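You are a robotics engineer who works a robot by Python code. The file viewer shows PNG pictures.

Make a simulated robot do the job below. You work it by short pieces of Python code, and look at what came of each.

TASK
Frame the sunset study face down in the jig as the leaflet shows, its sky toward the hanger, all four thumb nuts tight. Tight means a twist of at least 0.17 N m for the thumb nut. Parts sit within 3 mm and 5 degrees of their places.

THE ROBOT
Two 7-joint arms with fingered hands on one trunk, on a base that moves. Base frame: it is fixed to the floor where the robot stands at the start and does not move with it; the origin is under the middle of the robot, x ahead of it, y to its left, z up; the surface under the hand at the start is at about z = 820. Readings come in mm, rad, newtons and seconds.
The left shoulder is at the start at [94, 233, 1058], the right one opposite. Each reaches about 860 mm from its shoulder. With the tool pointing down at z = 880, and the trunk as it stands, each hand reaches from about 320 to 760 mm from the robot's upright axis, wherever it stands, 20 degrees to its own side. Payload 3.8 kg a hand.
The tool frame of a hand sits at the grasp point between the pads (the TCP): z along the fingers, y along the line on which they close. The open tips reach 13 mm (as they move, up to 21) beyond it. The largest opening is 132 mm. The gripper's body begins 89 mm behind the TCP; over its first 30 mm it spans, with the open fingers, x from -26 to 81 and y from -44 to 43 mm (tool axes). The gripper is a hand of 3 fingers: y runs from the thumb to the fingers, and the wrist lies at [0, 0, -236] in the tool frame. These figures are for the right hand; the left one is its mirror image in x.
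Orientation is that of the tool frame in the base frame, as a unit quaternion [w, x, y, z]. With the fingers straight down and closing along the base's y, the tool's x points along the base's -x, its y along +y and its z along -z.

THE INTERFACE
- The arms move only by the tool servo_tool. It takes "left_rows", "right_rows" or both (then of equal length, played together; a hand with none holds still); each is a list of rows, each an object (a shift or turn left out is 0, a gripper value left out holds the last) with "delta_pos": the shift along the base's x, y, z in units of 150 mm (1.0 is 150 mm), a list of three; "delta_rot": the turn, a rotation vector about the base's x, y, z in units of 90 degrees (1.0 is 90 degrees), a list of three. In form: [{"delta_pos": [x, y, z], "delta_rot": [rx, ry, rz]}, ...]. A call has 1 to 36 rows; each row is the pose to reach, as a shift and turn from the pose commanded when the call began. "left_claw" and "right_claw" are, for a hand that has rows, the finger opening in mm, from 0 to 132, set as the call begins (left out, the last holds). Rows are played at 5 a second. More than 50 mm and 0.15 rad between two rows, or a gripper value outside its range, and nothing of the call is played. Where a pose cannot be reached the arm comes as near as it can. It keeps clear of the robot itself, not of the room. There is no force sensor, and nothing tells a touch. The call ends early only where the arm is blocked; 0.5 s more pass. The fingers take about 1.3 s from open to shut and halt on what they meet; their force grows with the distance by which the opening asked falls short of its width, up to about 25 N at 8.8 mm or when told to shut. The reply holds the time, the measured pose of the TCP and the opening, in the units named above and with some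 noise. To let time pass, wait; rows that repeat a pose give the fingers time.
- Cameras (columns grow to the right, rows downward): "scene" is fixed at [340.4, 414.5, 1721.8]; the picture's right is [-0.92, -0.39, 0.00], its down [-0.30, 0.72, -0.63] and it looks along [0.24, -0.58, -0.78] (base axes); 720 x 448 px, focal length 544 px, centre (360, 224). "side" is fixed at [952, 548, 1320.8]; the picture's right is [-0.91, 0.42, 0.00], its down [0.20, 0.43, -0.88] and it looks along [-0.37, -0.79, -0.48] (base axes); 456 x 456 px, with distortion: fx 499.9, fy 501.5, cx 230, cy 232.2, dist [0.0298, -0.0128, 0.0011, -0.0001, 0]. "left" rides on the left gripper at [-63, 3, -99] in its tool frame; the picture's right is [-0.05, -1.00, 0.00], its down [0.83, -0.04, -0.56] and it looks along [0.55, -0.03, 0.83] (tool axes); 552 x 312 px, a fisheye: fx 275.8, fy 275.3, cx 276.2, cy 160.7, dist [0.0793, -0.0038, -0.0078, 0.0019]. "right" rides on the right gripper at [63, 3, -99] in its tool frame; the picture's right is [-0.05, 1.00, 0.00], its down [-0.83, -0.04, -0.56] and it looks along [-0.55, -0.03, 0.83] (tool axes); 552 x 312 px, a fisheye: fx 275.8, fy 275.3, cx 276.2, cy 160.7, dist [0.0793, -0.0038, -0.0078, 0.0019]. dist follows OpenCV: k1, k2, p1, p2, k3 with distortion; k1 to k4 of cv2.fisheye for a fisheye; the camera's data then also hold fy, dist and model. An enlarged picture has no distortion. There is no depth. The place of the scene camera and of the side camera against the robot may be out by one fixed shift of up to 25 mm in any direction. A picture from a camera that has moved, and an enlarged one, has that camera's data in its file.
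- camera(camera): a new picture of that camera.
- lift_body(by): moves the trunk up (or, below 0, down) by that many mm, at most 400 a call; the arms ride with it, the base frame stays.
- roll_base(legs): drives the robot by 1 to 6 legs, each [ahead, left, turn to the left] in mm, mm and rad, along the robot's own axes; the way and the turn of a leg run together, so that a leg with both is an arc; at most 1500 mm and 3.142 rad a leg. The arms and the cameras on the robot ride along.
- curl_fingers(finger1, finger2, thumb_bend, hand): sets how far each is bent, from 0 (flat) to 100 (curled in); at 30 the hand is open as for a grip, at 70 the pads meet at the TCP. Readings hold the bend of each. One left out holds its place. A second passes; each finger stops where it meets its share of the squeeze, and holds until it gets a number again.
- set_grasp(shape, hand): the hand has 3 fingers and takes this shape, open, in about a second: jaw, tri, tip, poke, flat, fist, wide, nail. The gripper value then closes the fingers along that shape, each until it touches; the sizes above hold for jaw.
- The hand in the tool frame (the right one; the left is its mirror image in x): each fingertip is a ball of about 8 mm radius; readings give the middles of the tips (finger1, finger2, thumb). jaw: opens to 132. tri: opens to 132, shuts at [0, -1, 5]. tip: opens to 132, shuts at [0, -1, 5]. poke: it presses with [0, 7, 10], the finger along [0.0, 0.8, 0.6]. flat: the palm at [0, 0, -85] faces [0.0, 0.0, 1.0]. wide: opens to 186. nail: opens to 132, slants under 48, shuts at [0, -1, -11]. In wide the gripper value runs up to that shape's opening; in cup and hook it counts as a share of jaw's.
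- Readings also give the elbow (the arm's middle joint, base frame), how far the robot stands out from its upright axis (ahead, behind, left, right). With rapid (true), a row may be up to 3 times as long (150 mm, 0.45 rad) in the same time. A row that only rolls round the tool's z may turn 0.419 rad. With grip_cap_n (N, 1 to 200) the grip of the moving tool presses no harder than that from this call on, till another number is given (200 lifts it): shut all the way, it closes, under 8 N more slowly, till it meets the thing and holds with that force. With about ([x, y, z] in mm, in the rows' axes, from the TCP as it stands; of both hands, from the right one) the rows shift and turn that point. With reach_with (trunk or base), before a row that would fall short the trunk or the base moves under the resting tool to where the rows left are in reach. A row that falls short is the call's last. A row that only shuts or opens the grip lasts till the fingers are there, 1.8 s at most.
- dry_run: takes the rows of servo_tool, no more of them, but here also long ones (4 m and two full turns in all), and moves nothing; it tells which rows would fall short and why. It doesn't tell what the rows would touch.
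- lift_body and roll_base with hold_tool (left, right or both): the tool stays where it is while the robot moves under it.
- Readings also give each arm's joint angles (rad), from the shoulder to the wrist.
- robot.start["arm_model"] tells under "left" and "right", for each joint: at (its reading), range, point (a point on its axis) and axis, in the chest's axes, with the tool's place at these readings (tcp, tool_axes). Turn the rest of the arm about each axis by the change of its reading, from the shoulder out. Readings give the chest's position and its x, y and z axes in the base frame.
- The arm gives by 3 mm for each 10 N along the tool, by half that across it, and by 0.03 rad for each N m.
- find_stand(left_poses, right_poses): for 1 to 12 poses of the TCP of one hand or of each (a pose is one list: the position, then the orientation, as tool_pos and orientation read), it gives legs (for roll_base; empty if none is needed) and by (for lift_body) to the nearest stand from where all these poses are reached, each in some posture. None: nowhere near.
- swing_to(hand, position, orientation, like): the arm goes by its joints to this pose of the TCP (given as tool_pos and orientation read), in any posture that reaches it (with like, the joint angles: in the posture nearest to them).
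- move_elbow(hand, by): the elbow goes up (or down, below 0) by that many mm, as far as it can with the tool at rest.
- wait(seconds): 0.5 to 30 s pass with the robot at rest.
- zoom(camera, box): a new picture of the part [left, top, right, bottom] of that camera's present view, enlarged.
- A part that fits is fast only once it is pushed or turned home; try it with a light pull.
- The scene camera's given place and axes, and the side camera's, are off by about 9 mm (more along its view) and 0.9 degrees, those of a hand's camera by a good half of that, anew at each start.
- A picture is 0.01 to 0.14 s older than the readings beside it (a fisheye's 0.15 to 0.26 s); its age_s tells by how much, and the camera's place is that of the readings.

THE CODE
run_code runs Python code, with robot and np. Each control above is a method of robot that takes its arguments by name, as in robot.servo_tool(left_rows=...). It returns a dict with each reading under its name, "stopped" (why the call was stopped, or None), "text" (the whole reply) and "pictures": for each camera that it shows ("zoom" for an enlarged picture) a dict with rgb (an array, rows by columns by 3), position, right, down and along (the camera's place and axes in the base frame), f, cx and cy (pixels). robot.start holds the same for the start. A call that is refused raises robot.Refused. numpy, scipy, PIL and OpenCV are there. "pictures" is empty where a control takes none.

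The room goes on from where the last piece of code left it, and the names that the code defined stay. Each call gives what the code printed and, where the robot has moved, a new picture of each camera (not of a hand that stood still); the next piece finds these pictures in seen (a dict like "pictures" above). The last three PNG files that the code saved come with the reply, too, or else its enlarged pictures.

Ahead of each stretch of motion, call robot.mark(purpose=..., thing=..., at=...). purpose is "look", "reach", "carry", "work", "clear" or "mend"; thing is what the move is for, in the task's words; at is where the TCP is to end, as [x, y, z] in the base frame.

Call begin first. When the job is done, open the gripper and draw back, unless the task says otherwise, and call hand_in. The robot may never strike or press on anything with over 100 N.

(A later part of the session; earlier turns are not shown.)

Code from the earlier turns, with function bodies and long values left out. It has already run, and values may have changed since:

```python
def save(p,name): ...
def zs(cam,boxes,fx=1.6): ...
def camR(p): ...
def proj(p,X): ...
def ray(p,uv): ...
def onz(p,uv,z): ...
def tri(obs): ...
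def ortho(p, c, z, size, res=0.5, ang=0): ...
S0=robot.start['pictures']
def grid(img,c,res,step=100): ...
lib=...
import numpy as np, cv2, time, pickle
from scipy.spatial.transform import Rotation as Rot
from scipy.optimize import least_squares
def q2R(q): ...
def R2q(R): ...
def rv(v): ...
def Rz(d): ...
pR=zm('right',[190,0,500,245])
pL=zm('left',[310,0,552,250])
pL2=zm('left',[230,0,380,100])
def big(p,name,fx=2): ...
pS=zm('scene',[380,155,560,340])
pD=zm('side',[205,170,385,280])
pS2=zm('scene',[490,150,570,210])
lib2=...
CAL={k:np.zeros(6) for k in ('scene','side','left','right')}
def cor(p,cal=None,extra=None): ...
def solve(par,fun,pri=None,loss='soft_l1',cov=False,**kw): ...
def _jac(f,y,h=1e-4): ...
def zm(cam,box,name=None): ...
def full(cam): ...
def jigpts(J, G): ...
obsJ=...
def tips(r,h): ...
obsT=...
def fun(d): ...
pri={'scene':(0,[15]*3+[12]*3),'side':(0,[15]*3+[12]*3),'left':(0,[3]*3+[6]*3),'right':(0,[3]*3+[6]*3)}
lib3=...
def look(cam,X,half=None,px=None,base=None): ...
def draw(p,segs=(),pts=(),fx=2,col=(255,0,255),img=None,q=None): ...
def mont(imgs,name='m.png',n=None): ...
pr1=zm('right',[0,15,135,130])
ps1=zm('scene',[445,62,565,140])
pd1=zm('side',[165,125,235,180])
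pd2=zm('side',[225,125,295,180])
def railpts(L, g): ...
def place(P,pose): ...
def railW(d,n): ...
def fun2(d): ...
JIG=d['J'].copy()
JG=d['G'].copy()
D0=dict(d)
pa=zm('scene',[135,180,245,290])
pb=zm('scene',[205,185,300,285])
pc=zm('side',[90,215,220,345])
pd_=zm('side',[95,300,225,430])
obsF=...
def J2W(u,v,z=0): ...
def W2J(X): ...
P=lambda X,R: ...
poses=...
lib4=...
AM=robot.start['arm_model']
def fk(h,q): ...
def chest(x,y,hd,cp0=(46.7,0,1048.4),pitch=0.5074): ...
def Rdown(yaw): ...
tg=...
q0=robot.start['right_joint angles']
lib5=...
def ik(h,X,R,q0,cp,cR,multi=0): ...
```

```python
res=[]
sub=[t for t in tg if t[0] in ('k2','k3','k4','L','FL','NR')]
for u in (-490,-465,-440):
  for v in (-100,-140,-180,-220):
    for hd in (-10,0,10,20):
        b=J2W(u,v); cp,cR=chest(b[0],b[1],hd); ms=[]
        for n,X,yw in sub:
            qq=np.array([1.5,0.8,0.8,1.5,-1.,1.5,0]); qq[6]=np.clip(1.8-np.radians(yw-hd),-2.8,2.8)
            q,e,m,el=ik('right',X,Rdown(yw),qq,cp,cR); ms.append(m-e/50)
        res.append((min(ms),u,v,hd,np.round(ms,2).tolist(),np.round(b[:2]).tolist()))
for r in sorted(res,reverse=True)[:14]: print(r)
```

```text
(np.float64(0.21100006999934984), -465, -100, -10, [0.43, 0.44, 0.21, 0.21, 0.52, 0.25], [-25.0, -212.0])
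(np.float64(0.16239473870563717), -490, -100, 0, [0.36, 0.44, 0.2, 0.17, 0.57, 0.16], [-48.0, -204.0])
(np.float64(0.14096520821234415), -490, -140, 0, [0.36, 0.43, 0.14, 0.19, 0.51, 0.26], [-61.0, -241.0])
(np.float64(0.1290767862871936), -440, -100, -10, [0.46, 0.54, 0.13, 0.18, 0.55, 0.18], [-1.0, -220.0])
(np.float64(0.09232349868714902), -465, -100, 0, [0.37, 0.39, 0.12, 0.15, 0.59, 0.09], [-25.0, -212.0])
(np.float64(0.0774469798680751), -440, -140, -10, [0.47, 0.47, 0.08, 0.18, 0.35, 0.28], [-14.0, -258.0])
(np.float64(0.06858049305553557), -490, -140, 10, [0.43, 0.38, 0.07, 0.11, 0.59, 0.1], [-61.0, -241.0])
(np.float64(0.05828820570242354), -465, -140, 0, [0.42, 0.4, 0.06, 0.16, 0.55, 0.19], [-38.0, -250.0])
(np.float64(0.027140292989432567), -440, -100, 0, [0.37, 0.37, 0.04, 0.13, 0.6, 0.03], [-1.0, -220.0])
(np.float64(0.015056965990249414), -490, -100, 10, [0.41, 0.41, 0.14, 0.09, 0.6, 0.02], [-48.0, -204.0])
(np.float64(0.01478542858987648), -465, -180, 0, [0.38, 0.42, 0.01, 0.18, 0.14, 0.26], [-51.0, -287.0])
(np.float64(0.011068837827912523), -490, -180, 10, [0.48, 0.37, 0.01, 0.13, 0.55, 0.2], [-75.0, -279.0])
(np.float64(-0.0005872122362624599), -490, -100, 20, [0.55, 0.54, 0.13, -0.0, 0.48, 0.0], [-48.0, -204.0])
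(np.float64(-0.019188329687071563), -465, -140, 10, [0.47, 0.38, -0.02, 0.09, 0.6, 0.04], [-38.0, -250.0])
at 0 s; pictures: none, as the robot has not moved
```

```python
lib6=r'''
LAST={'r':robot.start}; CMD={}; LOG=[]; SID=[0]
def pose(h,r=None):
    r=r or LAST['r']; return np.array(r[h+'_tool_pos'],float),q2R(r[h+'_orientation'])
def sync(h): CMD[h]=pose(h)
def yawof(R): return float(np.degrees(np.arctan2(-R[1,0],-R[0,0])))
def took(r):
    LAST['r']=r; SID[0]+=1; LOG.append({k:v for k,v in r.items() if k!='pictures'})
    if r.get('stopped'): print('STOPPED:',r['stopped'])
    return r
def rep(h):
    r=LAST['r']; X,R=pose(h); e=X-CMD[h][0]; er=Rot.from_matrix(R@CMD[h][1].T).as_rotvec()*1e3
    print(h,'t',r['t'],'pos',X,'err',e,'rot err mrad',np.round(er,0),'yaw %.1f'%yawof(R),'w',r[h+'_grip_width'],'\n   tips',r[h+'_fingertips'],'q',r[h+'_joint angles'],'chest',r['chest position'])
def slerp(A,B,t): return rv(Rot.from_matrix(B@A.T).as_rotvec()*t)@A
def dense(p0,wps,blend=40):
    Ps=[p0[0]]+[np.array(w[0],float) for w in wps]; Rs=[p0[1]]
    for w in wps: Rs.append(w[1] if w[1] is not None else Rs[-1])
    n=len(Ps)-1; L=[np.linalg.norm(Ps[i+1]-Ps[i]) for i in range(n)]
    def at(s):
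        i=min(int(s),n-1); t=s-i; return Ps[i]*(1-t)+Ps[i+1]*t, slerp(Rs[i],Rs[i+1],t)
    out=[];s=0.0; sp=lambda i:(wps[i][2] if len(wps[i])>2 else 1.0)
    for i in range(n):
        b1=min(blend,0.45*L[i],0.45*L[i+1]) if i<n-1 else 0
        e=i+1-(b1/L[i] if b1>1e-6 else 0)
        for t in np.linspace(s,e,40): out.append(at(t)+(sp(i),))
        s=i+1
        if b1>1e-6:
            s=i+1+b1/L[i+1]; A=at(e);C=at(s);B=(Ps[i+1],Rs[i+1])
            for t in np.linspace(0,1,24)[1:-1]:
                out.append(((1-t)**2*A[0]+2*t*(1-t)*B[0]+t*t*C[0],slerp(slerp(A[1],B[1],t),slerp(B[1],C[1],t),t),sp(i)*(1-t)+sp(i+1)*t))
    return out
def plan(p0,wps,blend=40,n=None,nmin=1,roll=0.14):
    D=dense(p0,wps,blend)
    c=np.array([max(np.linalg.norm(b[0]-a[0])/46,np.linalg.norm(Rot.from_matrix(b[1]@a[1].T).as_rotvec())/roll) for a,b in zip(D[:-1],D[1:])])+1e-9
    v=np.array([b[2] for b in D[1:]],float); acc=0.45
    S=np.cumsum(c); v=np.minimum(v,np.sqrt(2*acc*(S-c/2))+0.05); v=np.minimum(v,np.sqrt(2*acc*np.maximum(S[-1]-S+c/2,0))+0.05)
    T=np.r_[0,np.cumsum(c/v)]; N=n or max(nmin,int(np.ceil(T[-1])))
    out=[]
    for t in np.linspace(0,T[-1],N+1)[1:]:
        i=min(np.searchsorted(T,t,side='right')-1,len(D)-2); f=min(1,(t-T[i])/(T[i+1]-T[i]))
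        out.append((D[i][0]*(1-f)+D[i+1][0]*f,slerp(D[i][1],D[i+1][1],f)))
    return out
def torows(p0,ps): return [{'delta_pos':((X-p0[0])/150).tolist(),'delta_rot':(Rot.from_matrix(R@p0[1].T).as_rotvec()/(np.pi/2)).tolist()} for X,R in ps]
def play(pl,claw=None,cap=None,dry=False,**kw):
    N=len(next(iter(pl.values()))); k=0; r=None
    while k<N:
        m=min(36,N-k); a=dict(kw)
        for h,ps in pl.items():
            a[h+'_rows']=torows(CMD[h],ps[k:k+m])
            if claw and h in claw and claw[h] is not None and k==0 and not dry: a[h+'_claw']=float(claw[h])
        if dry:
            for h,ps in pl.items(): a[h+'_rows']=torows(CMD[h],[ps[i] for i in np.unique(np.linspace(0,N-1,min(N,36)).round().astype(int))])
            r=robot.dry_run(**a); print('DRY',N,'rows:',r['text'][:600]); return r
        if cap: a['grip_cap_n']=cap
        r=took(robot.servo_tool(**a))
        for h,ps in pl.items(): CMD[h]=ps[k+m-1]
        if r.get('stopped'):
            for h in pl: sync(h)
            break
        k+=m
    return r
def go(h,wps,claw=None,cap=None,blend=40,dry=False,nmin=1,**kw):
    return play({h:plan(CMD[h],wps,blend,nmin=nmin)},{h:claw},cap,dry,**kw)
def go2(wl,wr,claw=None,blend=40,dry=False,cap=None):
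    n=max(len(plan(CMD['left'],wl,blend)),len(plan(CMD['right'],wr,blend)))
    return play({'left':plan(CMD['left'],wl,blend,n=n),'right':plan(CMD['right'],wr,blend,n=n)},claw,cap,dry)
def grip(h,w,cap=None): return play({h:[CMD[h]]},{h:w},cap)
def mark(purpose,thing,at): robot.mark(purpose=purpose,thing=thing,at=[float(round(x,1)) for x in at])
def drive(x,y,hd):
    x0,y0,h0=LAST['r']['robot x, y, heading']; th=np.radians(hd)-h0
    dl=Rz(-np.degrees(h0+th/2))@np.array([x-x0,y-y0,0]); k=(th/2)/np.sin(th/2) if abs(th)>1e-6 else 1
    return [[float(dl[0]*k),float(dl[1]*k),float(th)]]
'''
exec(lib6)
open('/tmp/lib_all.py','w').write(lib+lib2+lib3+lib4+lib5+lib6)
mark('reach','long rail',[263,-604,1027])
r=took(robot.roll_base(legs=drive(-30,-213,-8)))
print(r['text'])
sync('left');sync('right')
```

```text
t: 2.5
left_tool_pos: [473.1, -276.4, 987.0]
left_orientation: [0.0, 0.072, 0.997, 0.0]
left_grip_width: 131.8
left_shape: jaw
left_bend: [30.0, 30.0, 30.0]
left_fingertips: [[-12.3, 73.3, 5.3], [11.9, 74.4, 5.5], [-0.1, -74.6, 4.5]]
left_joint angles: [2.183, 0.644, -1.026, 1.44, -1.44, 1.911, -0.246]
left_elbow: [415.0, -4.9, 1122.1]
right_tool_pos: [244.6, -592.4, 1029.0]
right_orientation: [0.001, 0.073, 0.997, 0.0]
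right_grip_width: 131.8
right_shape: jaw
right_bend: [30.0, 30.0, 30.0]
right_fingertips: [[12.3, 74.0, 5.1], [-12.6, 74.1, 5.1], [-0.3, -75.1, 4.1]]
right_joint angles: [0.56, 1.841, 0.651, 2.119, -0.972, 1.986, 2.484]
right_elbow: [38.5, -763.5, 1129.6]
trunk travel left (down, up): [-350.0, 132.0]
robot x, y, heading: [-26.2, -200.2, -0.141]
stands out: [594.0, 280.0, 328.0, 615.0]
chest position: [19.0, -205.8, 1049.8]
chest axes: [[0.8651, -0.1252, -0.4857], [0.143, 0.9897, -0.0003], [0.4808, -0.0692, 0.8741]]
at 2 s; pictures: scene, right, left, side
```

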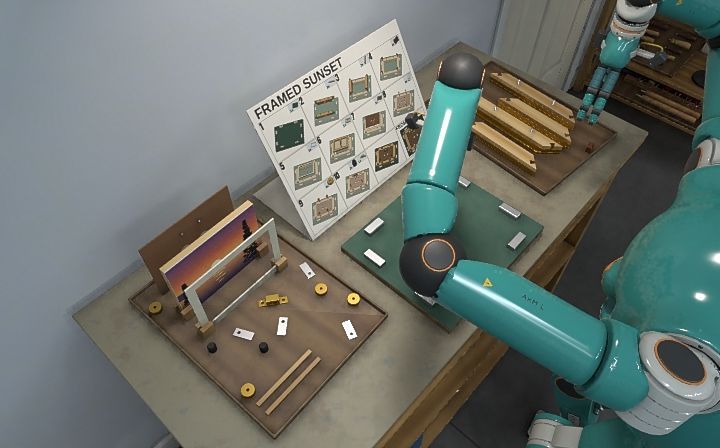

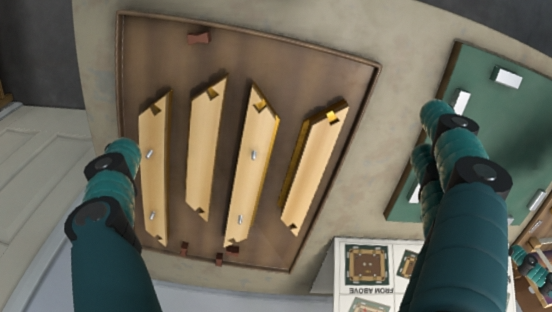

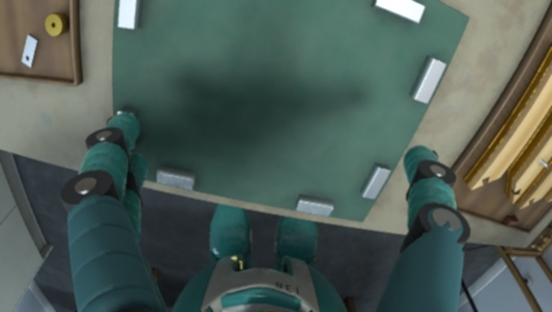

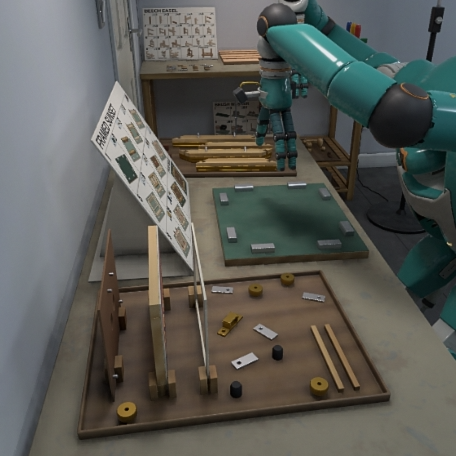

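```python
lib7=r'''
def meta(p): return {k:v for k,v in p.items() if k!='rgb'}
def medge(p,q,a,b,w=5,step=4,margin=3,minlen=8,thr=5,pol=None):
    "measure a projected 3D segment in a pinhole picture: returns two points on the found line, count, or None"
    if min((np.array(a)-q['position'])@q['along'],(np.array(b)-q['position'])@q['along'])<20: return None
    A,B=proj(q,[a,b]); L=np.linalg.norm(B-A)
    if L<minlen or L>6000: return None
    t=(B-A)/L; n=np.array([-t[1],t[0]]); s=np.arange(margin,L-margin,min(step,max(1,(L-2*margin)/8))); H,W=p['rgb'].shape[:2]
    C=A+s[:,None]*t; ok=(C[:,0]>w+3)&(C[:,0]<W-w-3)&(C[:,1]>w+3)&(C[:,1]<H-w-3); s=s[ok];C=C[ok]
    if len(s)<4: return None
    if '_g' not in p: p['_g']=cv2.GaussianBlur(p['rgb'].astype(np.float32),(0,0),0.7)
    o=np.arange(-w-1,w+1.01,0.25); prof=0
    for dt in (-1.2,0,1.2):
        P=(C[:,None]+o[None,:,None]*n+dt*t-0.5).astype(np.float32); prof=prof+cv2.remap(p['_g'],P[...,0],P[...,1],cv2.INTER_CUBIC)/3
    gv=prof[:,8:]-prof[:,:-8]; g=np.linalg.norm(gv,axis=2)/2; oo=o[4:-4]
    if pol is not None: g=g*(np.sign(gv.sum(2))==pol)
    g2=g*np.exp(-0.5*(oo/(w*1.0))**2); k=g2.argmax(1); good=(g[np.arange(len(s)),k]>thr)&(k>0)&(k<len(oo)-1); off=np.zeros(len(s))
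    for i in np.where(good)[0]:
        j=k[i]
        while 0<j<len(oo)-1 and (g[i,j+1]>g[i,j] or g[i,j-1]>g[i,j]): j+=1 if g[i,j+1]>g[i,j] else -1
        lo,hi=max(0,j-4),min(len(oo),j+5); ww=np.maximum(g[i,lo:hi]-0.6*g[i,j],0); off[i]=(ww*oo[lo:hi]).sum()/ww.sum()
    s=s[good];off=off[good]
    if len(s)<4: return None
    best=None; rng=np.random.default_rng(0)
    for _ in range(40):
        i,j=rng.choice(len(s),2,replace=False)
        m=(off[j]-off[i])/(s[j]-s[i])
        if abs(m)>0.15: continue
        inl=np.abs(off-(off[i]+m*(s-s[i])))<0.45
        if best is None or inl.sum()>best.sum(): best=inl
    if best is None or best.sum()<max(4,0.25*len(C)): return None
    c=np.polyfit(s[best],off[best],1); e=np.percentile(s[best],[12,88])
    return np.array([A+x*t+np.polyval(c,x)*n for x in e]),int(best.sum())
def eres(q,A,B,U):
    "A,B: (n,3) ends, U: (n,2,2) measured points -> px distances"
    a=proj(q,A);b=proj(q,B);t=b-a;t/=np.linalg.norm(t,axis=1)[:,None]
    return ((U[...,0]-a[:,None,0])*-t[:,None,1]+(U[...,1]-a[:,None,1])*t[:,None,0])
def measure(p,q,P,E,**kw):
    out=[]
    for a,b in E:
        m=medge(p,q,P[a],P[b],**kw)
        if m is not None: out.append((a,b,m[0],m[1]))
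    return out
def mres(q,P,M): 
    if not M: return np.zeros(0)
    return eres(q,np.array([P[m[0]] for m in M]),np.array([P[m[1]] for m in M]),np.array([m[2] for m in M])).ravel()
def segs(P,E): return [(P[a],P[b]) for a,b in E]
def drawM(img,M,fx=2,col=(255,255,0)):
    for m in M:
        for u in m[2]: cv2.circle(img,tuple(np.round(u*fx-0.5).astype(int).tolist()),2,col,-1)
    return img
def jigpts(J,G):
    A,B,h,uo,vc,L,vo,uc,th=G[:9]; wt=G[9] if len(G)>9 else 15.5
    P={'NR':(-A,-B,0),'NL':(-A,B,0),'FR':(A,-B,0),'FL':(A,B,0),'FLb':(A,B,-th),'NLb':(-A,B,-th)}
    for a,su in (('n',-1),('f',1)):
        for b,sv in (('R',-1),('L',1)):
            for e,se in (('r',-1),('l',1)): P[a+b+e]=(su*uo,sv*vc+se*L/2,h); P[a+b+e+'i']=(su*(uo-wt),sv*vc+se*L/2,h)
    for a,sv in (('r',-1),('l',1)):
        for b,su in (('N',-1),('F',1)):
            for e,se in (('n',-1),('f',1)): P[a+b+e]=(su*uc+se*L/2,sv*vo,h); P[a+b+e+'i']=(su*uc+se*L/2,sv*(vo-wt),h)
    R=Rz(J[3]); V=np.array(list(P.values()))@R.T+J[:3]; return dict(zip(P,V))
EJ=[('NR','NL'),('NL','FL'),('FL','FR'),('FR','NR')]
for s_ in ('nR','nL','fR','fL'): EJ+=[(s_+'r',s_+'l'),(s_+'r',s_+'ri'),(s_+'l',s_+'li')]
for s_ in ('rN','rF','lN','lF'): EJ+=[(s_+'n',s_+'f'),(s_+'n',s_+'ni'),(s_+'f',s_+'fi')]
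ER=[('o+','o-'),('i+','i-')]
for e_ in '+-': ER+=[('o'+e_,'mo'+e_),('mo'+e_,'bo'+e_),('bo'+e_,'bi'+e_),('bi'+e_,'mi'+e_),('mi'+e_,'i'+e_)]
'''
exec(lib7)
_zm=zm
def zm(cam,box,name=None):
    p=_zm(cam,box,name); p['sid']=SID[0]; return p
for p in (pR,pL,pL2,pS,pS2,pD,pr1,ps1,pd1,pd2,pa,pb,pc,pd_): p['sid']=0
for h in ('left','right'):
    p=seen[h]; X,R=pose(h); print(h,p['position'],R.T@(p['position']-X), np.round(camR(p)@R,4).tolist())
pr2=zm('right',[130,60,270,180]); pr3=zm('right',[130,160,270,280]); pr4=zm('right',[240,70,360,250]); pr5=zm('right',[380,30,540,230])
pl3=zm('left',[100,0,290,220]); pl4=zm('left',[280,0,480,230])
ps2=zm('scene',[480,90,600,170]); ps3=zm('scene',[335,195,455,285]); ps4=zm('scene',[440,165,560,255]); ps5=zm('scene',[410,250,530,335])
pd3=zm('side',[208,178,298,270]); pd4=zm('side',[280,175,372,268])
PJ=jigpts(JIG,JG); RW={n:railW(D0,n) for n in 'ABCD'}
alls=segs(PJ,EJ)+sum([segs(RW[n],ER) for n in RW],[])
mont([draw(p,alls,fx=1.3) for p in (pr2,pr3,pl3,pl4)],'z0.png',2)
```

```text
left [ 536.6 -285.3 1087.5] [ -64.12    0.32 -100.5 ] [[-0.0541, -0.9985, 0.0], [0.8294, -0.0449, -0.5567], [0.5559, -0.0302, 0.8307]]
right [ 182.6 -580.3 1126.2] [ 62.91   2.95 -97.33] [[-0.0491, 0.9988, 0.0005], [-0.8307, -0.0404, -0.5552], [-0.5546, -0.0277, 0.8317]]
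at 2 s; pictures: z0.png
```

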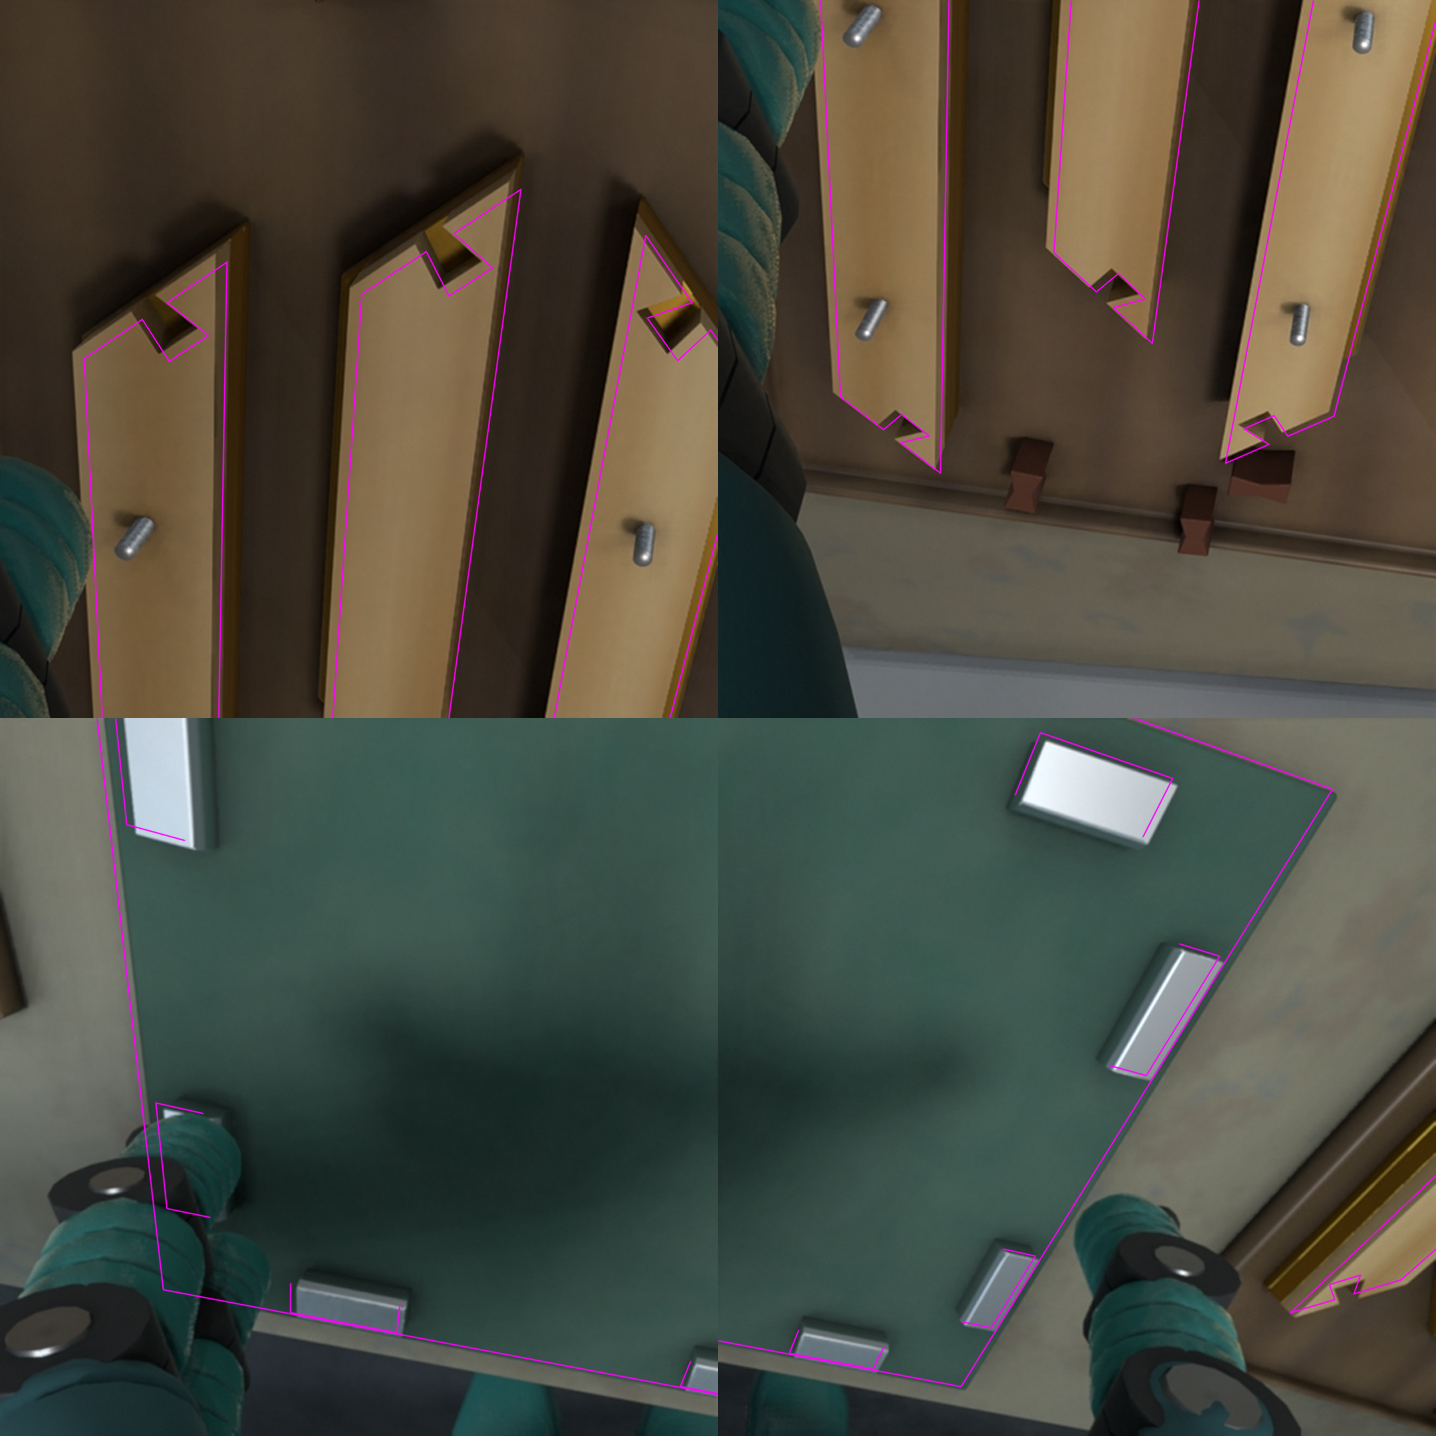

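```python
lib8=r'''
MOUNT={'right':np.array([63.2,2.6,-99.3]),'left':np.array([-63.2,2.6,-99.3])}
def avgpos(p,r):
    if p['cam'] in MOUNT and 'pos0' not in p:
        X,R=pose(p['cam'],r); p['pos0']=np.array(p['position']); p['position']=(p['pos0']+X+R@MOUNT[p['cam']])/2; p['tool']=(p['position']-R@MOUNT[p['cam']],R)
    return p
def zm(cam,box,name=None):
    p=_zm(cam,box,name); p['sid']=SID[0]; return avgpos(p,LAST['r'])
EX={}
def exk(p): return '%s%d'%(p['cam'][0].upper(),p['sid'])
def cq(p,d=None):
    if d is None: return cor(p,None,EX.get(exk(p)) if p['cam'] in MOUNT else None)
    e=None
    if p['cam'] in MOUNT: e=d.get(exk(p),EX.get(exk(p)))
    return cor(p,{p['cam']:d.get(p['cam'],CAL[p['cam']])},e)
def align(ps,models,ws=(14,8,4),sig=(3,3,3,8,8,8),e0=None):
    "fit one extra offset for pictures of one camera and stop against fixed models [(P,E)]"
    e=np.zeros(6) if e0 is None else e0
    for w in ws:
        Ms=[[measure(p,cor(p,None,e),P,E,w=w) for P,E in models] for p in ps]
        f=lambda d:np.concatenate([mres(cor(p,None,d['e']),P,M) for p,Mp in zip(ps,Ms) for (P,E),M in zip(models,Mp)])/(0.5 if w<6 else 1.5)
        e=solve({'e':e},f,{'e':(0,sig)},loss='cauchy')['e']
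    r=f({'e':e})*0.5; return e,Ms,r
'''
exec(lib8)
for p in (pR,pL,pL2,pr1): avgpos(p,robot.start)
for p in (pr2,pr3,pr4,pr5,pl3,pl4): avgpos(p,LAST['r'])
groups=[[pR,pr1],[pL],[pr2,pr3,pr4,pr5],[pl3,pl4],[pS,ps1,ps2,ps3,ps4,ps5],[pd1,pd2,pd3,pd4]]
names=['J']+list('ABCD'); models=[(PJ,EJ)]+[(RW[n],ER) for n in 'ABCD']
BA=[]
for g in groups:
    e,Ms,r=align(g,models,ws=(14,8,4) if g[0]['sid']==1 and g[0]['cam'] in MOUNT else (5,4))
    print(g[0]['cam'],g[0]['sid'],e,len(r),np.median(np.abs(r)))
    for p,Mp in zip(g,Ms):
        for n,M in zip(names,Mp):
            if M: BA.append((meta(p),n,M))
for b in BA: b[0].pop('_g',None)
def modelP(d,n):
    if n=='J': return jigpts(d['J'],d['G'])
    return railW(d,n)
def funBA(d):
    P={n:modelP(d,n) for n in set(b[1] for b in BA)}
    r=[mres(cq(p,d),P[n],M)/0.5 for p,n,M in BA]
    for p,s,X,uv in obsT: r.append((proj(cq(p,d),X)[0]*s-uv)/6)
    for p,s,o in obsJ:
        for k in ('nut3','clip4'):
            if k in o: r.append((proj(cq(p,d),d[k])[0]*s-o[k])/1.5)
    return np.concatenate(r)
par=dict(D0); 
for k in ('R0','R1','L0','L1'): par[k]=np.zeros(6); pri[k]=(0,[.6]*3+[.8]*3)
pri['g']=(D0['g'],[1]*10); pri['G']=(D0['G'],[2]*9)
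t0=time.time(); d,sd=solve(par,funBA,pri,loss='cauchy',cov=True); print(time.time()-t0)
for k in d: print(k,d[k],sd[k])
r=funBA(d)*0.5; print(len(r),np.median(np.abs(r)),np.mean(np.abs(r)>1))
```

```text
right 0 [ 0.28  0.05 -0.3   1.01 -1.49 -0.74] 102 0.2223820053408907
left 0 [ 1.29  0.55  0.94  0.86  0.95 -1.3 ] 56 0.1721823179644919
right 1 [ 2.81  1.55  1.07  1.12 -0.97  0.93] 168 0.3252539987695422
left 1 [ 0.2  -2.06 -1.45 -0.67 -3.37 -0.58] 64 0.2815356420617626
scene 0 [-2.39  1.02  2.02  0.63  2.18 -1.15] 232 0.23479308824720224
side 0 [-0.95 -0.18  0.11 -0.05  0.73  0.15] 186 0.2551729435167227
26.403919458389282
scene [-6.26 -3.37 -8.61 -6.36  0.42 -6.84] [1.6  0.75 2.43 0.4  1.2  1.38]
side [ -6.5   -4.75 -14.59  -5.21   3.73   9.23] [1.78 0.74 2.68 0.3  1.55 0.87]
left [ 1.16 -2.43 -5.29 -0.51  1.59  0.55] [1.24 0.83 1.27 0.89 1.22 1.57]
right [ 1.34  0.1   1.67  1.1  -4.95  9.71] [1.3  1.09 1.04 0.76 1.15 1.55]
J [ 446.09 -271.83  836.87  -19.69] [0.84 1.12 1.   0.1 ]
G [138.61 163.61  12.34 126.34  84.4   43.63 151.3   64.5   15.53] [0.29 0.33 0.08 0.26 0.17 0.1  0.3  0.13 2.  ]
nut3 [558.62 -61.92 838.9 ] [0.96 1.24 1.17]
clip4 [535.16   2.05 828.98] [0.97 1.28 1.15]
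A [ 408.87 -568.74  155.08] [1.06 1.28 0.1 ]
B [ 390.16 -677.1   -24.65] [1.18 1.39 0.1 ]
C [ 351.91 -691.29  155.08] [1.19 1.42 0.1 ]
D [ 375.78 -773.05  154.45] [1.31 1.52 0.1 ]
zr [850.21] [1.]
LL [132.9  108.07] [0.27 0.22]
g [32.76 24.54 23.05  3.83  6.33 11.08 54.36 16.57 13.43  6.96] [0.08 1.   0.07 0.05 0.05 0.04 1.   1.   1.   1.  ]
R0 [-0.29 -0.13 -0.22 -0.2  -0.75 -0.2 ] [0.49 0.47 0.45 0.65 0.6  0.59]
R1 [0.34 0.13 0.29 0.22 0.66 0.37] [0.5  0.48 0.45 0.65 0.6  0.59]
L0 [ 0.15  0.21  0.3  -0.44  1.01 -0.18] [0.5  0.48 0.46 0.7  0.66 0.63]
L1 [-0.1  -0.3  -0.52  0.43 -0.98  0.19] [0.49 0.48 0.46 0.7  0.66 0.63]
828 0.09445680678375012 0.020531400966183576
at 2 s; pictures: none, as the robot has not moved
```

```python
def adopt(d):
    global JIG,JG,D0
    for k in CAL:
        if k in d: CAL[k]=d[k].copy()
    for k in d:
        if k[0] in 'RL' and k[1:].isdigit(): EX[k]=d[k].copy()
    JIG=d['J'].copy(); JG=d['G'].copy(); D0=dict(d)
adopt(d)
def railC(n): 
    p=D0[n]; return np.array([p[0],p[1],0])+Rz(p[2])@np.array([0,D0['g'][0]/2,0])
V=lambda *a:np.array(a,float)
cB=railC('B'); print(cB)
wr=[(cB+V(0,0,915),Rdown(D0['B'][2]))]
wl=[(V(420,-20,990),Rdown(15)),(V(270,220,920),Rdown(50))]
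go2(wl,wr,dry=True,blend=120)
```

```text
[ 396.99 -662.21    0.  ]
DRY 14 rows: left hand would fall short: row 14 (row 14: joint 2 at its end (1 is at the shoulder); short by 5.0 mm and 0.017 rad; another posture of the arm reaches the last pose; with reach_with the robot looks for a place from which the rows are in reach)
left fingertips at the last pose, as now bent (base frame): [[221.0, 275.0, 915.0], [206.0, 257.0, 915.0], [328.0, 170.0, 916.0]]
right fingertips at the last pose, as now bent (base frame): [[417.0, -590.0, 909.0], [439.0, -600.0, 909.0], [366.0, -731.0, 910.0]]
at 2 s; pictures: scene, side
```

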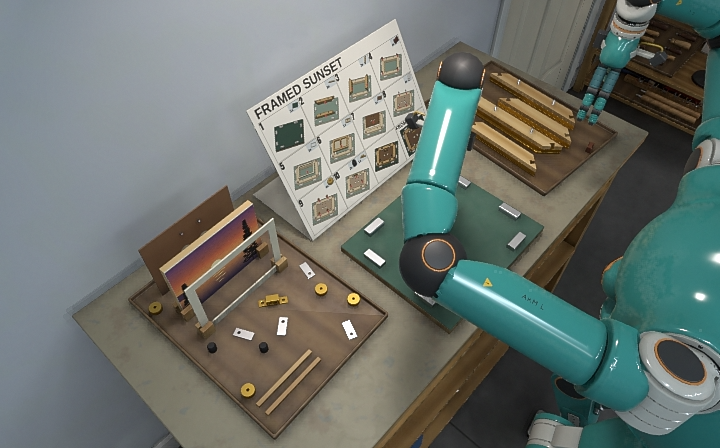

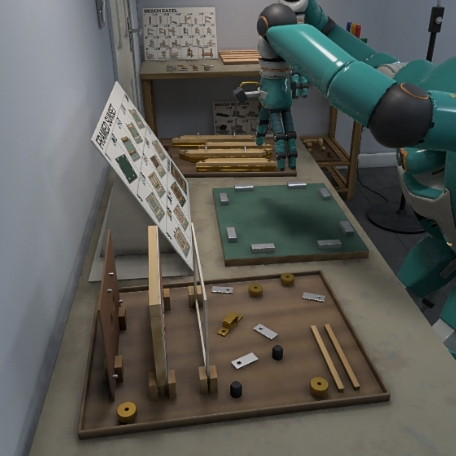

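```python
wl=[(V(430,-20,985),Rdown(10)),(V(305,235,935),Rdown(35))]
wr=[(cB+V(0,0,900),Rdown(D0['B'][2]))]
r=go2(wl,wr,dry=True,blend=120)
if 'short' not in r['text']:
    mark('reach','long rail',wr[-1][0])
    r=go2(wl,wr,claw={'right':44},blend=120); rep('right');rep('left')
```

```text
DRY 14 rows: every row is in reach
left fingertips at the last pose, as now bent (base frame): [[273.0, 301.0, 930.0], [253.0, 287.0, 930.0], [348.0, 172.0, 931.0]]
right fingertips at the last pose, as now bent (base frame): [[417.0, -590.0, 894.0], [439.0, -600.0, 894.0], [366.0, -731.0, 895.0]]
right t 5.7 pos [ 397.8 -662.1  898.9] err [ 0.81  0.11 -1.1 ] rot err mrad [-1. -4.  1.] yaw -24.6 w 43.7 
   tips [[12.1, 30.2, 5.3], [-12.1, 29.9, 5.4], [0.2, -30.9, 3.8]] q [-0.082, 2.335, 0.398, 1.67, -0.944, 1.223, 2.197] chest [17.8, -207.1, 1048.3]
left t 5.7 pos [303.2 232.9 935.3] err [-1.8 -2.1  0.3] rot err mrad [2. 1. 3.] yaw 35.2 w 131.8 
   tips [[-12.3, 73.3, 5.3], [11.9, 74.4, 5.5], [-0.1, -74.6, 4.5]] q [1.946, 2.503, -1.325, 2.26, -1.166, 1.587, -0.588] chest [17.8, -207.1, 1048.3]
at 6 s; pictures: scene, right, left, side
```

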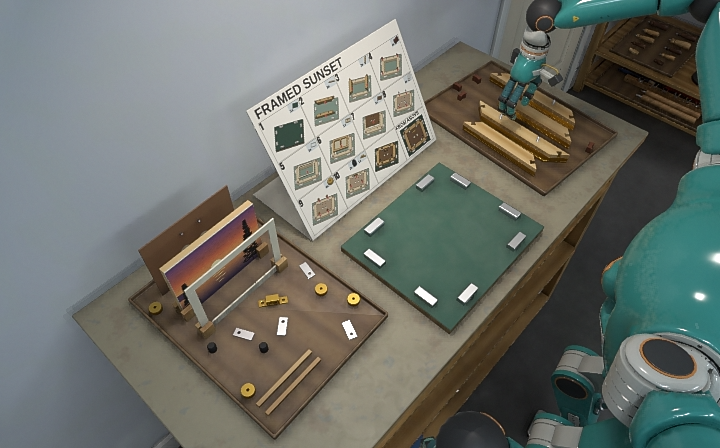

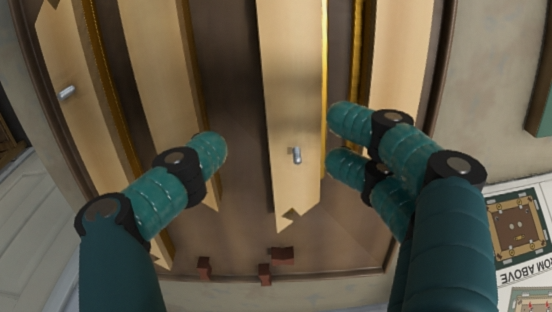

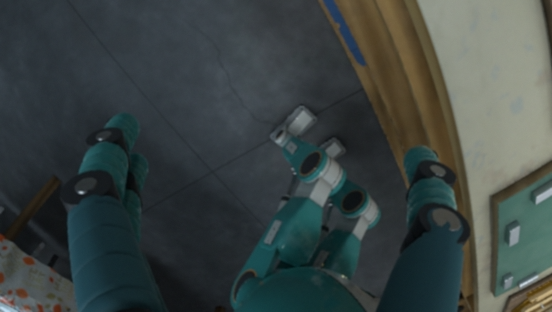

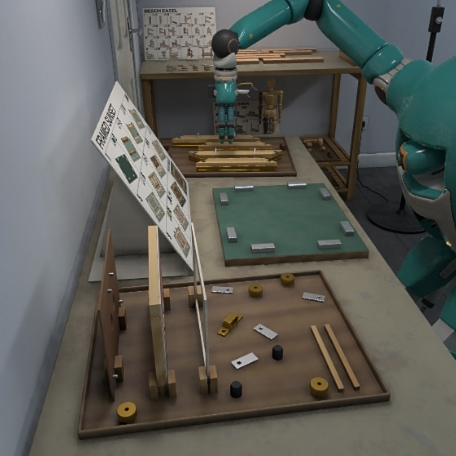

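```python
def tipsW(h,r=None):
    r=r or LAST['r']; return np.array(r[h+'_fingertips'])@q2R(r[h+'_orientation']).T+np.array(r[h+'_tool_pos'])
def ball(img,q,X,rad,fx,col=(0,255,255)):
    uv=proj(q,X)[0]*fx; dd=(np.array(X)-q['position'])@q['along']; cv2.circle(img,tuple(np.round(uv).astype(int).tolist()),int(rad*q['f']/dd*fx),col,1,cv2.LINE_AA); return img
p1=zm('right',[150,0,400,250]); p2=zm('right',[20,0,230,290]); p3=zm('right',[180,180,340,300]); p4=look('scene',[397,-662,890],half=90); p5=look('side',[397,-662,890],half=110)
RW={n:railW(D0,n) for n in 'ABCD'}; PJ=jigpts(JIG,JG)
models=[(RW[n],ER) for n in 'ABCD']
e,Ms,r=align([p1,p2,p3],models,ws=(16,8,4)); print(e,len(r),np.median(np.abs(r)))
alls=sum([segs(RW[n],ER) for n in RW],[])
ims=[]
for p,fx in ((p1,1.5),(p5,1.8),(p4,1.6)):
    im=draw(p,alls,fx=fx)
    for T in tipsW('right'): ball(im,cor(p),T,8,fx)
    ims.append(im)
mont(ims[:2],'z0.png'); save(ims[2],'z1.png')
```

```text
[ 1.09 -1.22 -1.99 -1.57 -1.01 -0.34] 36 0.061494844668489534
at 6 s; pictures: z0.png, z1.png
```

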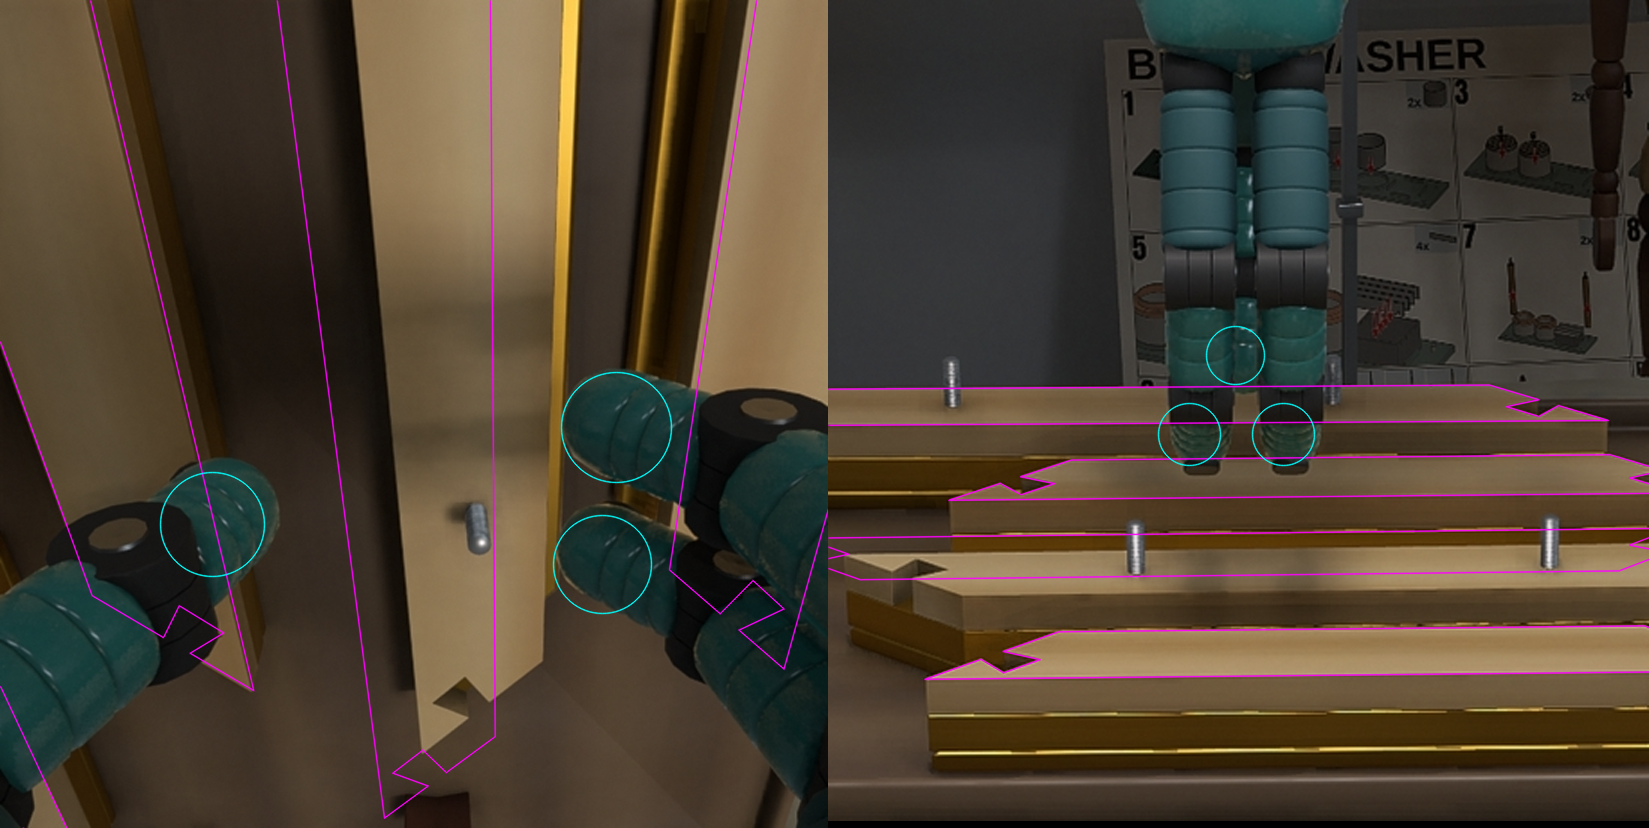

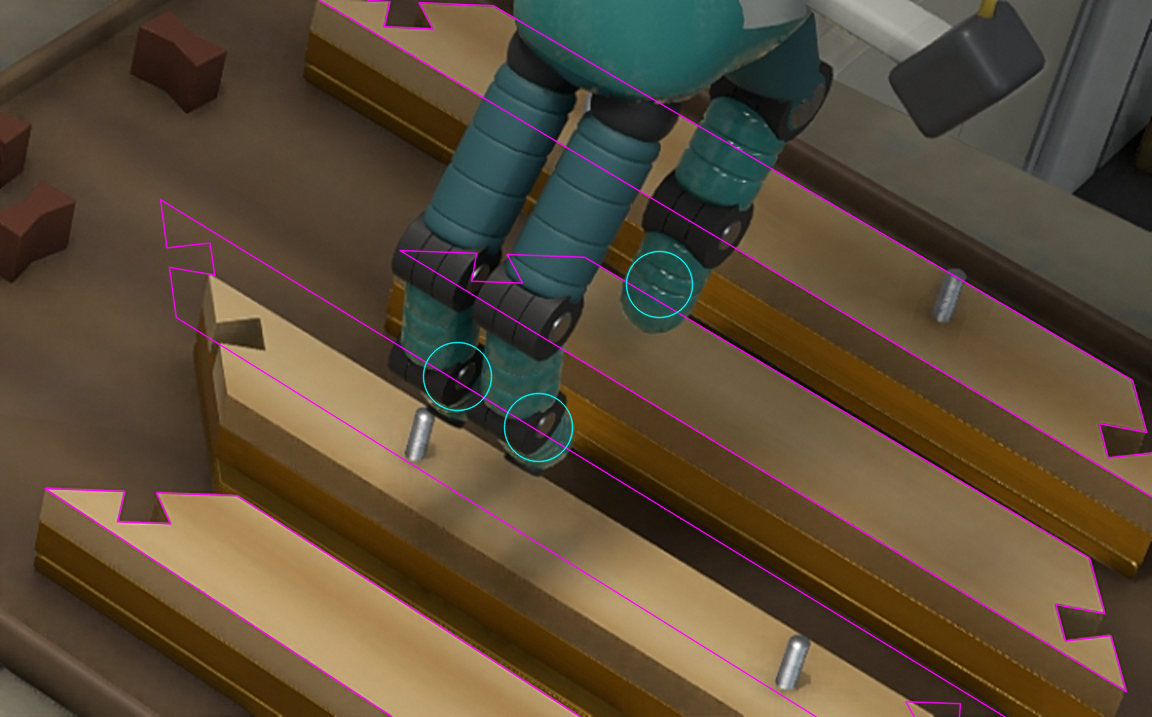

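```python
def railP(long,pose): return place(railpts(D0['LL'][0 if long else 1],D0['g']),np.array(pose))
def fitpose(ps,Pf,E,x0,sig,ws=(12,6,4),cams=None,**kw):
    x=np.array(x0,float); qs=cams or [cq(p) for p in ps]
    for w in ws:
        Ms=[measure(p,q,Pf(x),E,w=w,**kw) for p,q in zip(ps,qs)]
        def f(d):
            P=Pf(d['x']); return np.concatenate([mres(q,P,M) for q,M in zip(qs,Ms)]+[np.zeros(1)])/(0.5 if w<6 else 1.5)
        s,sd=solve({'x':x},f,{'x':(x0,sig)},loss='cauchy',cov=True); x=s['x']
    r=f({'x':x})*0.5; print('fit',x,'sd',sd['x'],'n',[len(M) for M in Ms],'med',round(float(np.median(np.abs(r))),2)); return x,Ms
o=onz(cor(p4),V(210,275)/1.6,850.2); i_=onz(cor(p4),V(226,398)/1.6,850.2); print(o,i_)
p6=zm('scene',[470,85,590,170]); p7=zm('side',[175,130,290,180])
x0=np.r_[o[:2]-Rz(-24.6)[:2,0]*132.9,850.2,-24.6]
xB,Ms=fitpose([p4,p5,p6,p7],lambda x:railP(True,x),ER,x0,[5,5,.3,2])
models=[(RW[n],ER) for n in 'ACD']+[(railP(True,xB),ER)]
e,Ms,r=align([p1,p2,p3],models,ws=(16,8,4)); print(e,len(r),np.median(np.abs(r)))
alls=sum([segs(*m) for m in models],[])
mont([draw(p,alls,fx=1.2,q=cor(p,None,e)) for p in (p1,p2)],'z0.png'); save(draw(p6,alls,fx=1.5),'z1.png')
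```

```text
[ 491.42 -708.21  850.2 ] [ 475.33 -663.96  850.2 ]
fit [ 370.69 -654.23  850.29  -24.28] sd [0.06 0.13 0.08 0.03] n [7, 7, 12, 12] med 0.06
[ 0.85 -1.28 -2.27 -2.09  0.72  0.02] 66 0.10548336463186081
at 6 s; pictures: z0.png, z1.png
```

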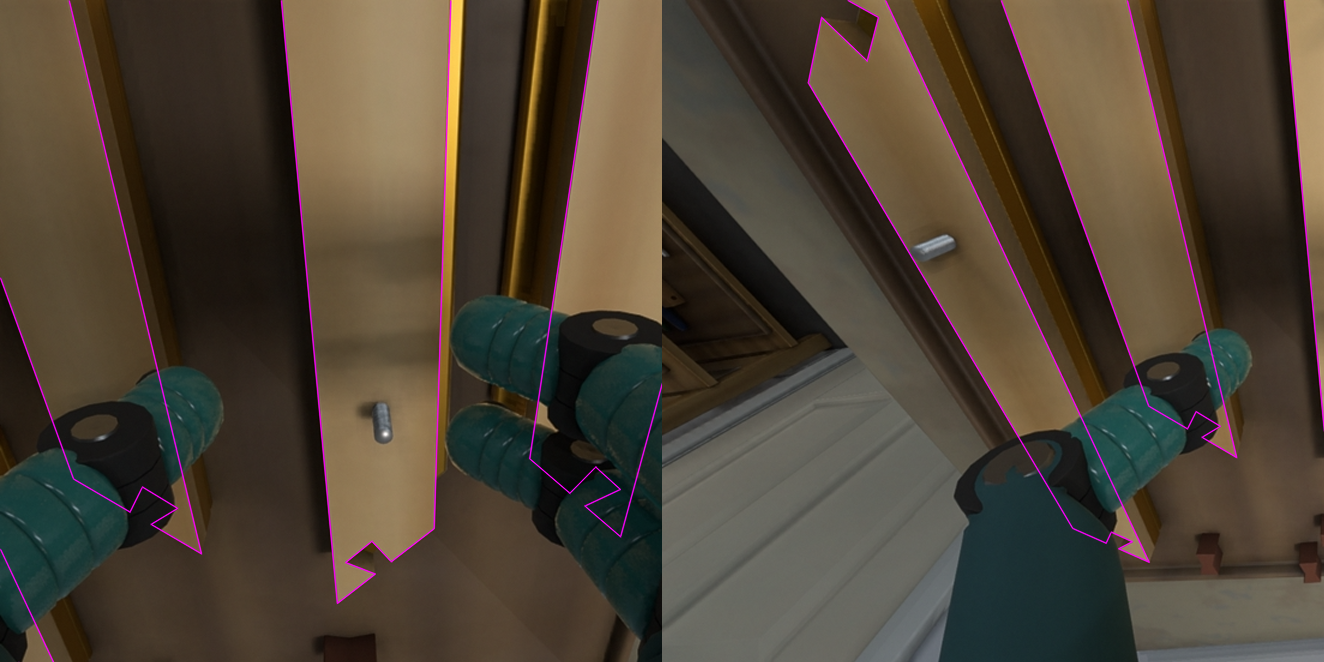

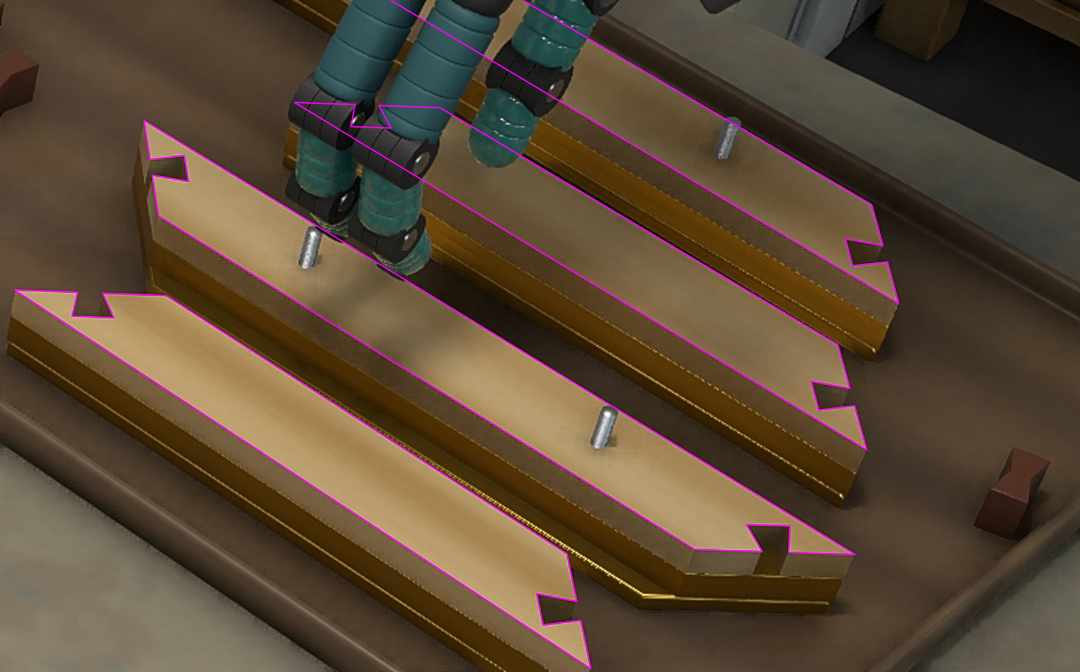

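```python
def addBA(ps,names,models,e=None,w=4):
    for p in ps:
        q=cor(p,None,e) if e is not None else cq(p)
        for n,(P,E) in zip(names,models):
            M=measure(p,q,P,E,w=w)
            if M: m=meta(p); m.pop('_g',None); BA.append((m,n,M))
def modelP(d,n):
    if n=='J': return jigpts(d['J'],d['G'])
    if n in 'ABCD': return railW(d,n)
    if n=='B2': return place(railpts(d['LL'][0],d['g']),np.array([d[n][0],d[n][1],d['zr'][0],d[n][2]]))
addBA([p1,p2,p3],['A','C','D','B2'],models,e); addBA([p4,p5,p6,p7],['A','C','D','B2'],models)
# the left camera sees a part of the jig from the rest pose
pl5=zm('left',[470,150,552,312]); e2,Ms,r=align([pl5],[(PJ,EJ)],ws=(14,8,4)); print(e2,len(r),np.median(np.abs(r)))
addBA([pl5],['J'],[(PJ,EJ)],e2)
obsT+= [(p5,1.8,tipsW('right')[0],(1290-828,434)),(p5,1.8,tipsW('right')[1],(1197-828,434))]
def runBA(new={},free=None,show=('scene','side','left','right','J')):
    par=dict(D0); par.update(new)
    for p,n,M in BA:
        if p['cam'] in MOUNT and exk(p) not in par: par[exk(p)]=np.zeros(6)
    for k in par:
        if k[0] in 'RL' and k[1:].isdigit(): pri[k]=(0,[.6]*3+[.8]*3)
    fixed={k:np.array(v,float) for k,v in par.items() if free is not None and k not in free}
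    par={k:v for k,v in par.items() if k not in fixed}
    d,sd=solve(par,lambda d:funBA({**fixed,**d}),{k:v for k,v in pri.items() if k in par},loss='cauchy',cov=True,n=12)
    for k in d:
        if k in show or k in new or (k[0] in 'RL' and k[1:].isdigit()): print(k,d[k],sd[k])
    d={**fixed,**d}; r=funBA(d)*0.5; print(len(r),np.median(np.abs(r)),np.mean(np.abs(r)>1)); return d
d=runBA({'B2':xB[[0,1,3]]},show=('scene','side','left','right','J','G','LL','g','zr','A','C','D')); adopt(d)
q=cq(p1); Xt,Rt=p1['tool']
def toolhit(q,uv,axis,val,Xt,Rt):
    o,v=ray(q,uv); o=Rt.T@(o-Xt); v=Rt.T@v; return o+v*(val-o[axis])/v[axis]
q=cor(p1)
print('f1 knuckle',toolhit(q,V(769,409)/1.5,0,22,Xt,Rt),'thumb knuckle',toolhit(q,V(118,536)/1.5,0,10.5,Xt,Rt),'f1 ball',toolhit(q,V(617,428)/1.5,0,12,Xt,Rt),'f2 ball',toolhit(q,V(603,556)/1.5,0,-12,Xt,Rt),'th ball',toolhit(q,V(226,511)/1.5,0,0,Xt,Rt))
```

```text
[ 2.95  1.74 -0.31  0.58  2.21 -0.66] 28 0.2688513161588072
scene [ -5.97  -3.34 -12.16  -6.2    0.5   -6.78] [1.31 0.69 1.94 0.36 0.9  1.03]
side [ -6.93  -4.19 -17.52  -5.09   3.75   9.19] [1.51 0.67 2.31 0.27 1.15 0.65]
left [ 2.12 -1.93 -5.39 -0.44  2.11  0.63] [1.07 0.83 1.12 0.73 0.98 1.19]
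right [-0.89 -0.93  0.51  0.75 -5.08  9.73] [0.95 0.97 0.76 0.66 0.93 1.17]
J [ 445.38 -273.12  835.73  -19.7 ] [0.88 0.91 0.75 0.07]
G [139.24 164.37  12.41 126.92  84.77  43.83 151.99  64.78  15.53] [0.22 0.25 0.07 0.19 0.13 0.08 0.23 0.1  2.  ]
A [ 407.97 -571.37  155.07] [1.   0.89 0.08]
C [ 350.76 -694.47  155.07] [1.07 0.93 0.08]
D [ 374.75 -776.6   154.46] [1.15 1.   0.08]
zr [849.18] [0.75]
LL [133.5  108.56] [0.2  0.16]
g [32.91 24.54 23.15  3.83  6.36 11.14 54.36 16.57 13.43  6.96] [0.06 1.   0.06 0.04 0.04 0.03 1.   1.   1.   1.  ]
R0 [ 0.25 -0.24 -0.05  0.03 -0.65 -0.25] [0.44 0.41 0.38 0.62 0.56 0.53]
R1 [-0.35  0.17  0.51  0.59  0.65  0.33] [0.4  0.39 0.38 0.6  0.55 0.51]
L0 [-0.7  -0.15  0.53 -0.42  0.6  -0.25] [0.43 0.4  0.4  0.66 0.62 0.6 ]
L1 [ 0.17 -0.6  -0.31  0.57 -1.13  0.23] [0.47 0.45 0.42 0.66 0.63 0.59]
B2 [ 369.61 -657.31  -24.3 ] [1.04 0.92 0.08]
R2 [ 0.07  0.03 -0.44 -0.61 -0.09  0.1 ] [0.45 0.41 0.42 0.65 0.67 0.59]
L2 [ 0.61  0.67 -0.43 -0.16  0.57  0.03] [0.52 0.48 0.48 0.65 0.68 0.68]
1206 0.10136081477790171 0.02570480928689884
f1 knuckle [22.   42.06 -9.97] thumb knuckle [ 10.5  -40.58 -13.05] f1 ball [12.   28.15  7.57] f2 ball [-12.    28.04   8.92] th ball [  0.   -33.16   9.7 ]
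at 6 s; pictures: 070_zoom.png
```

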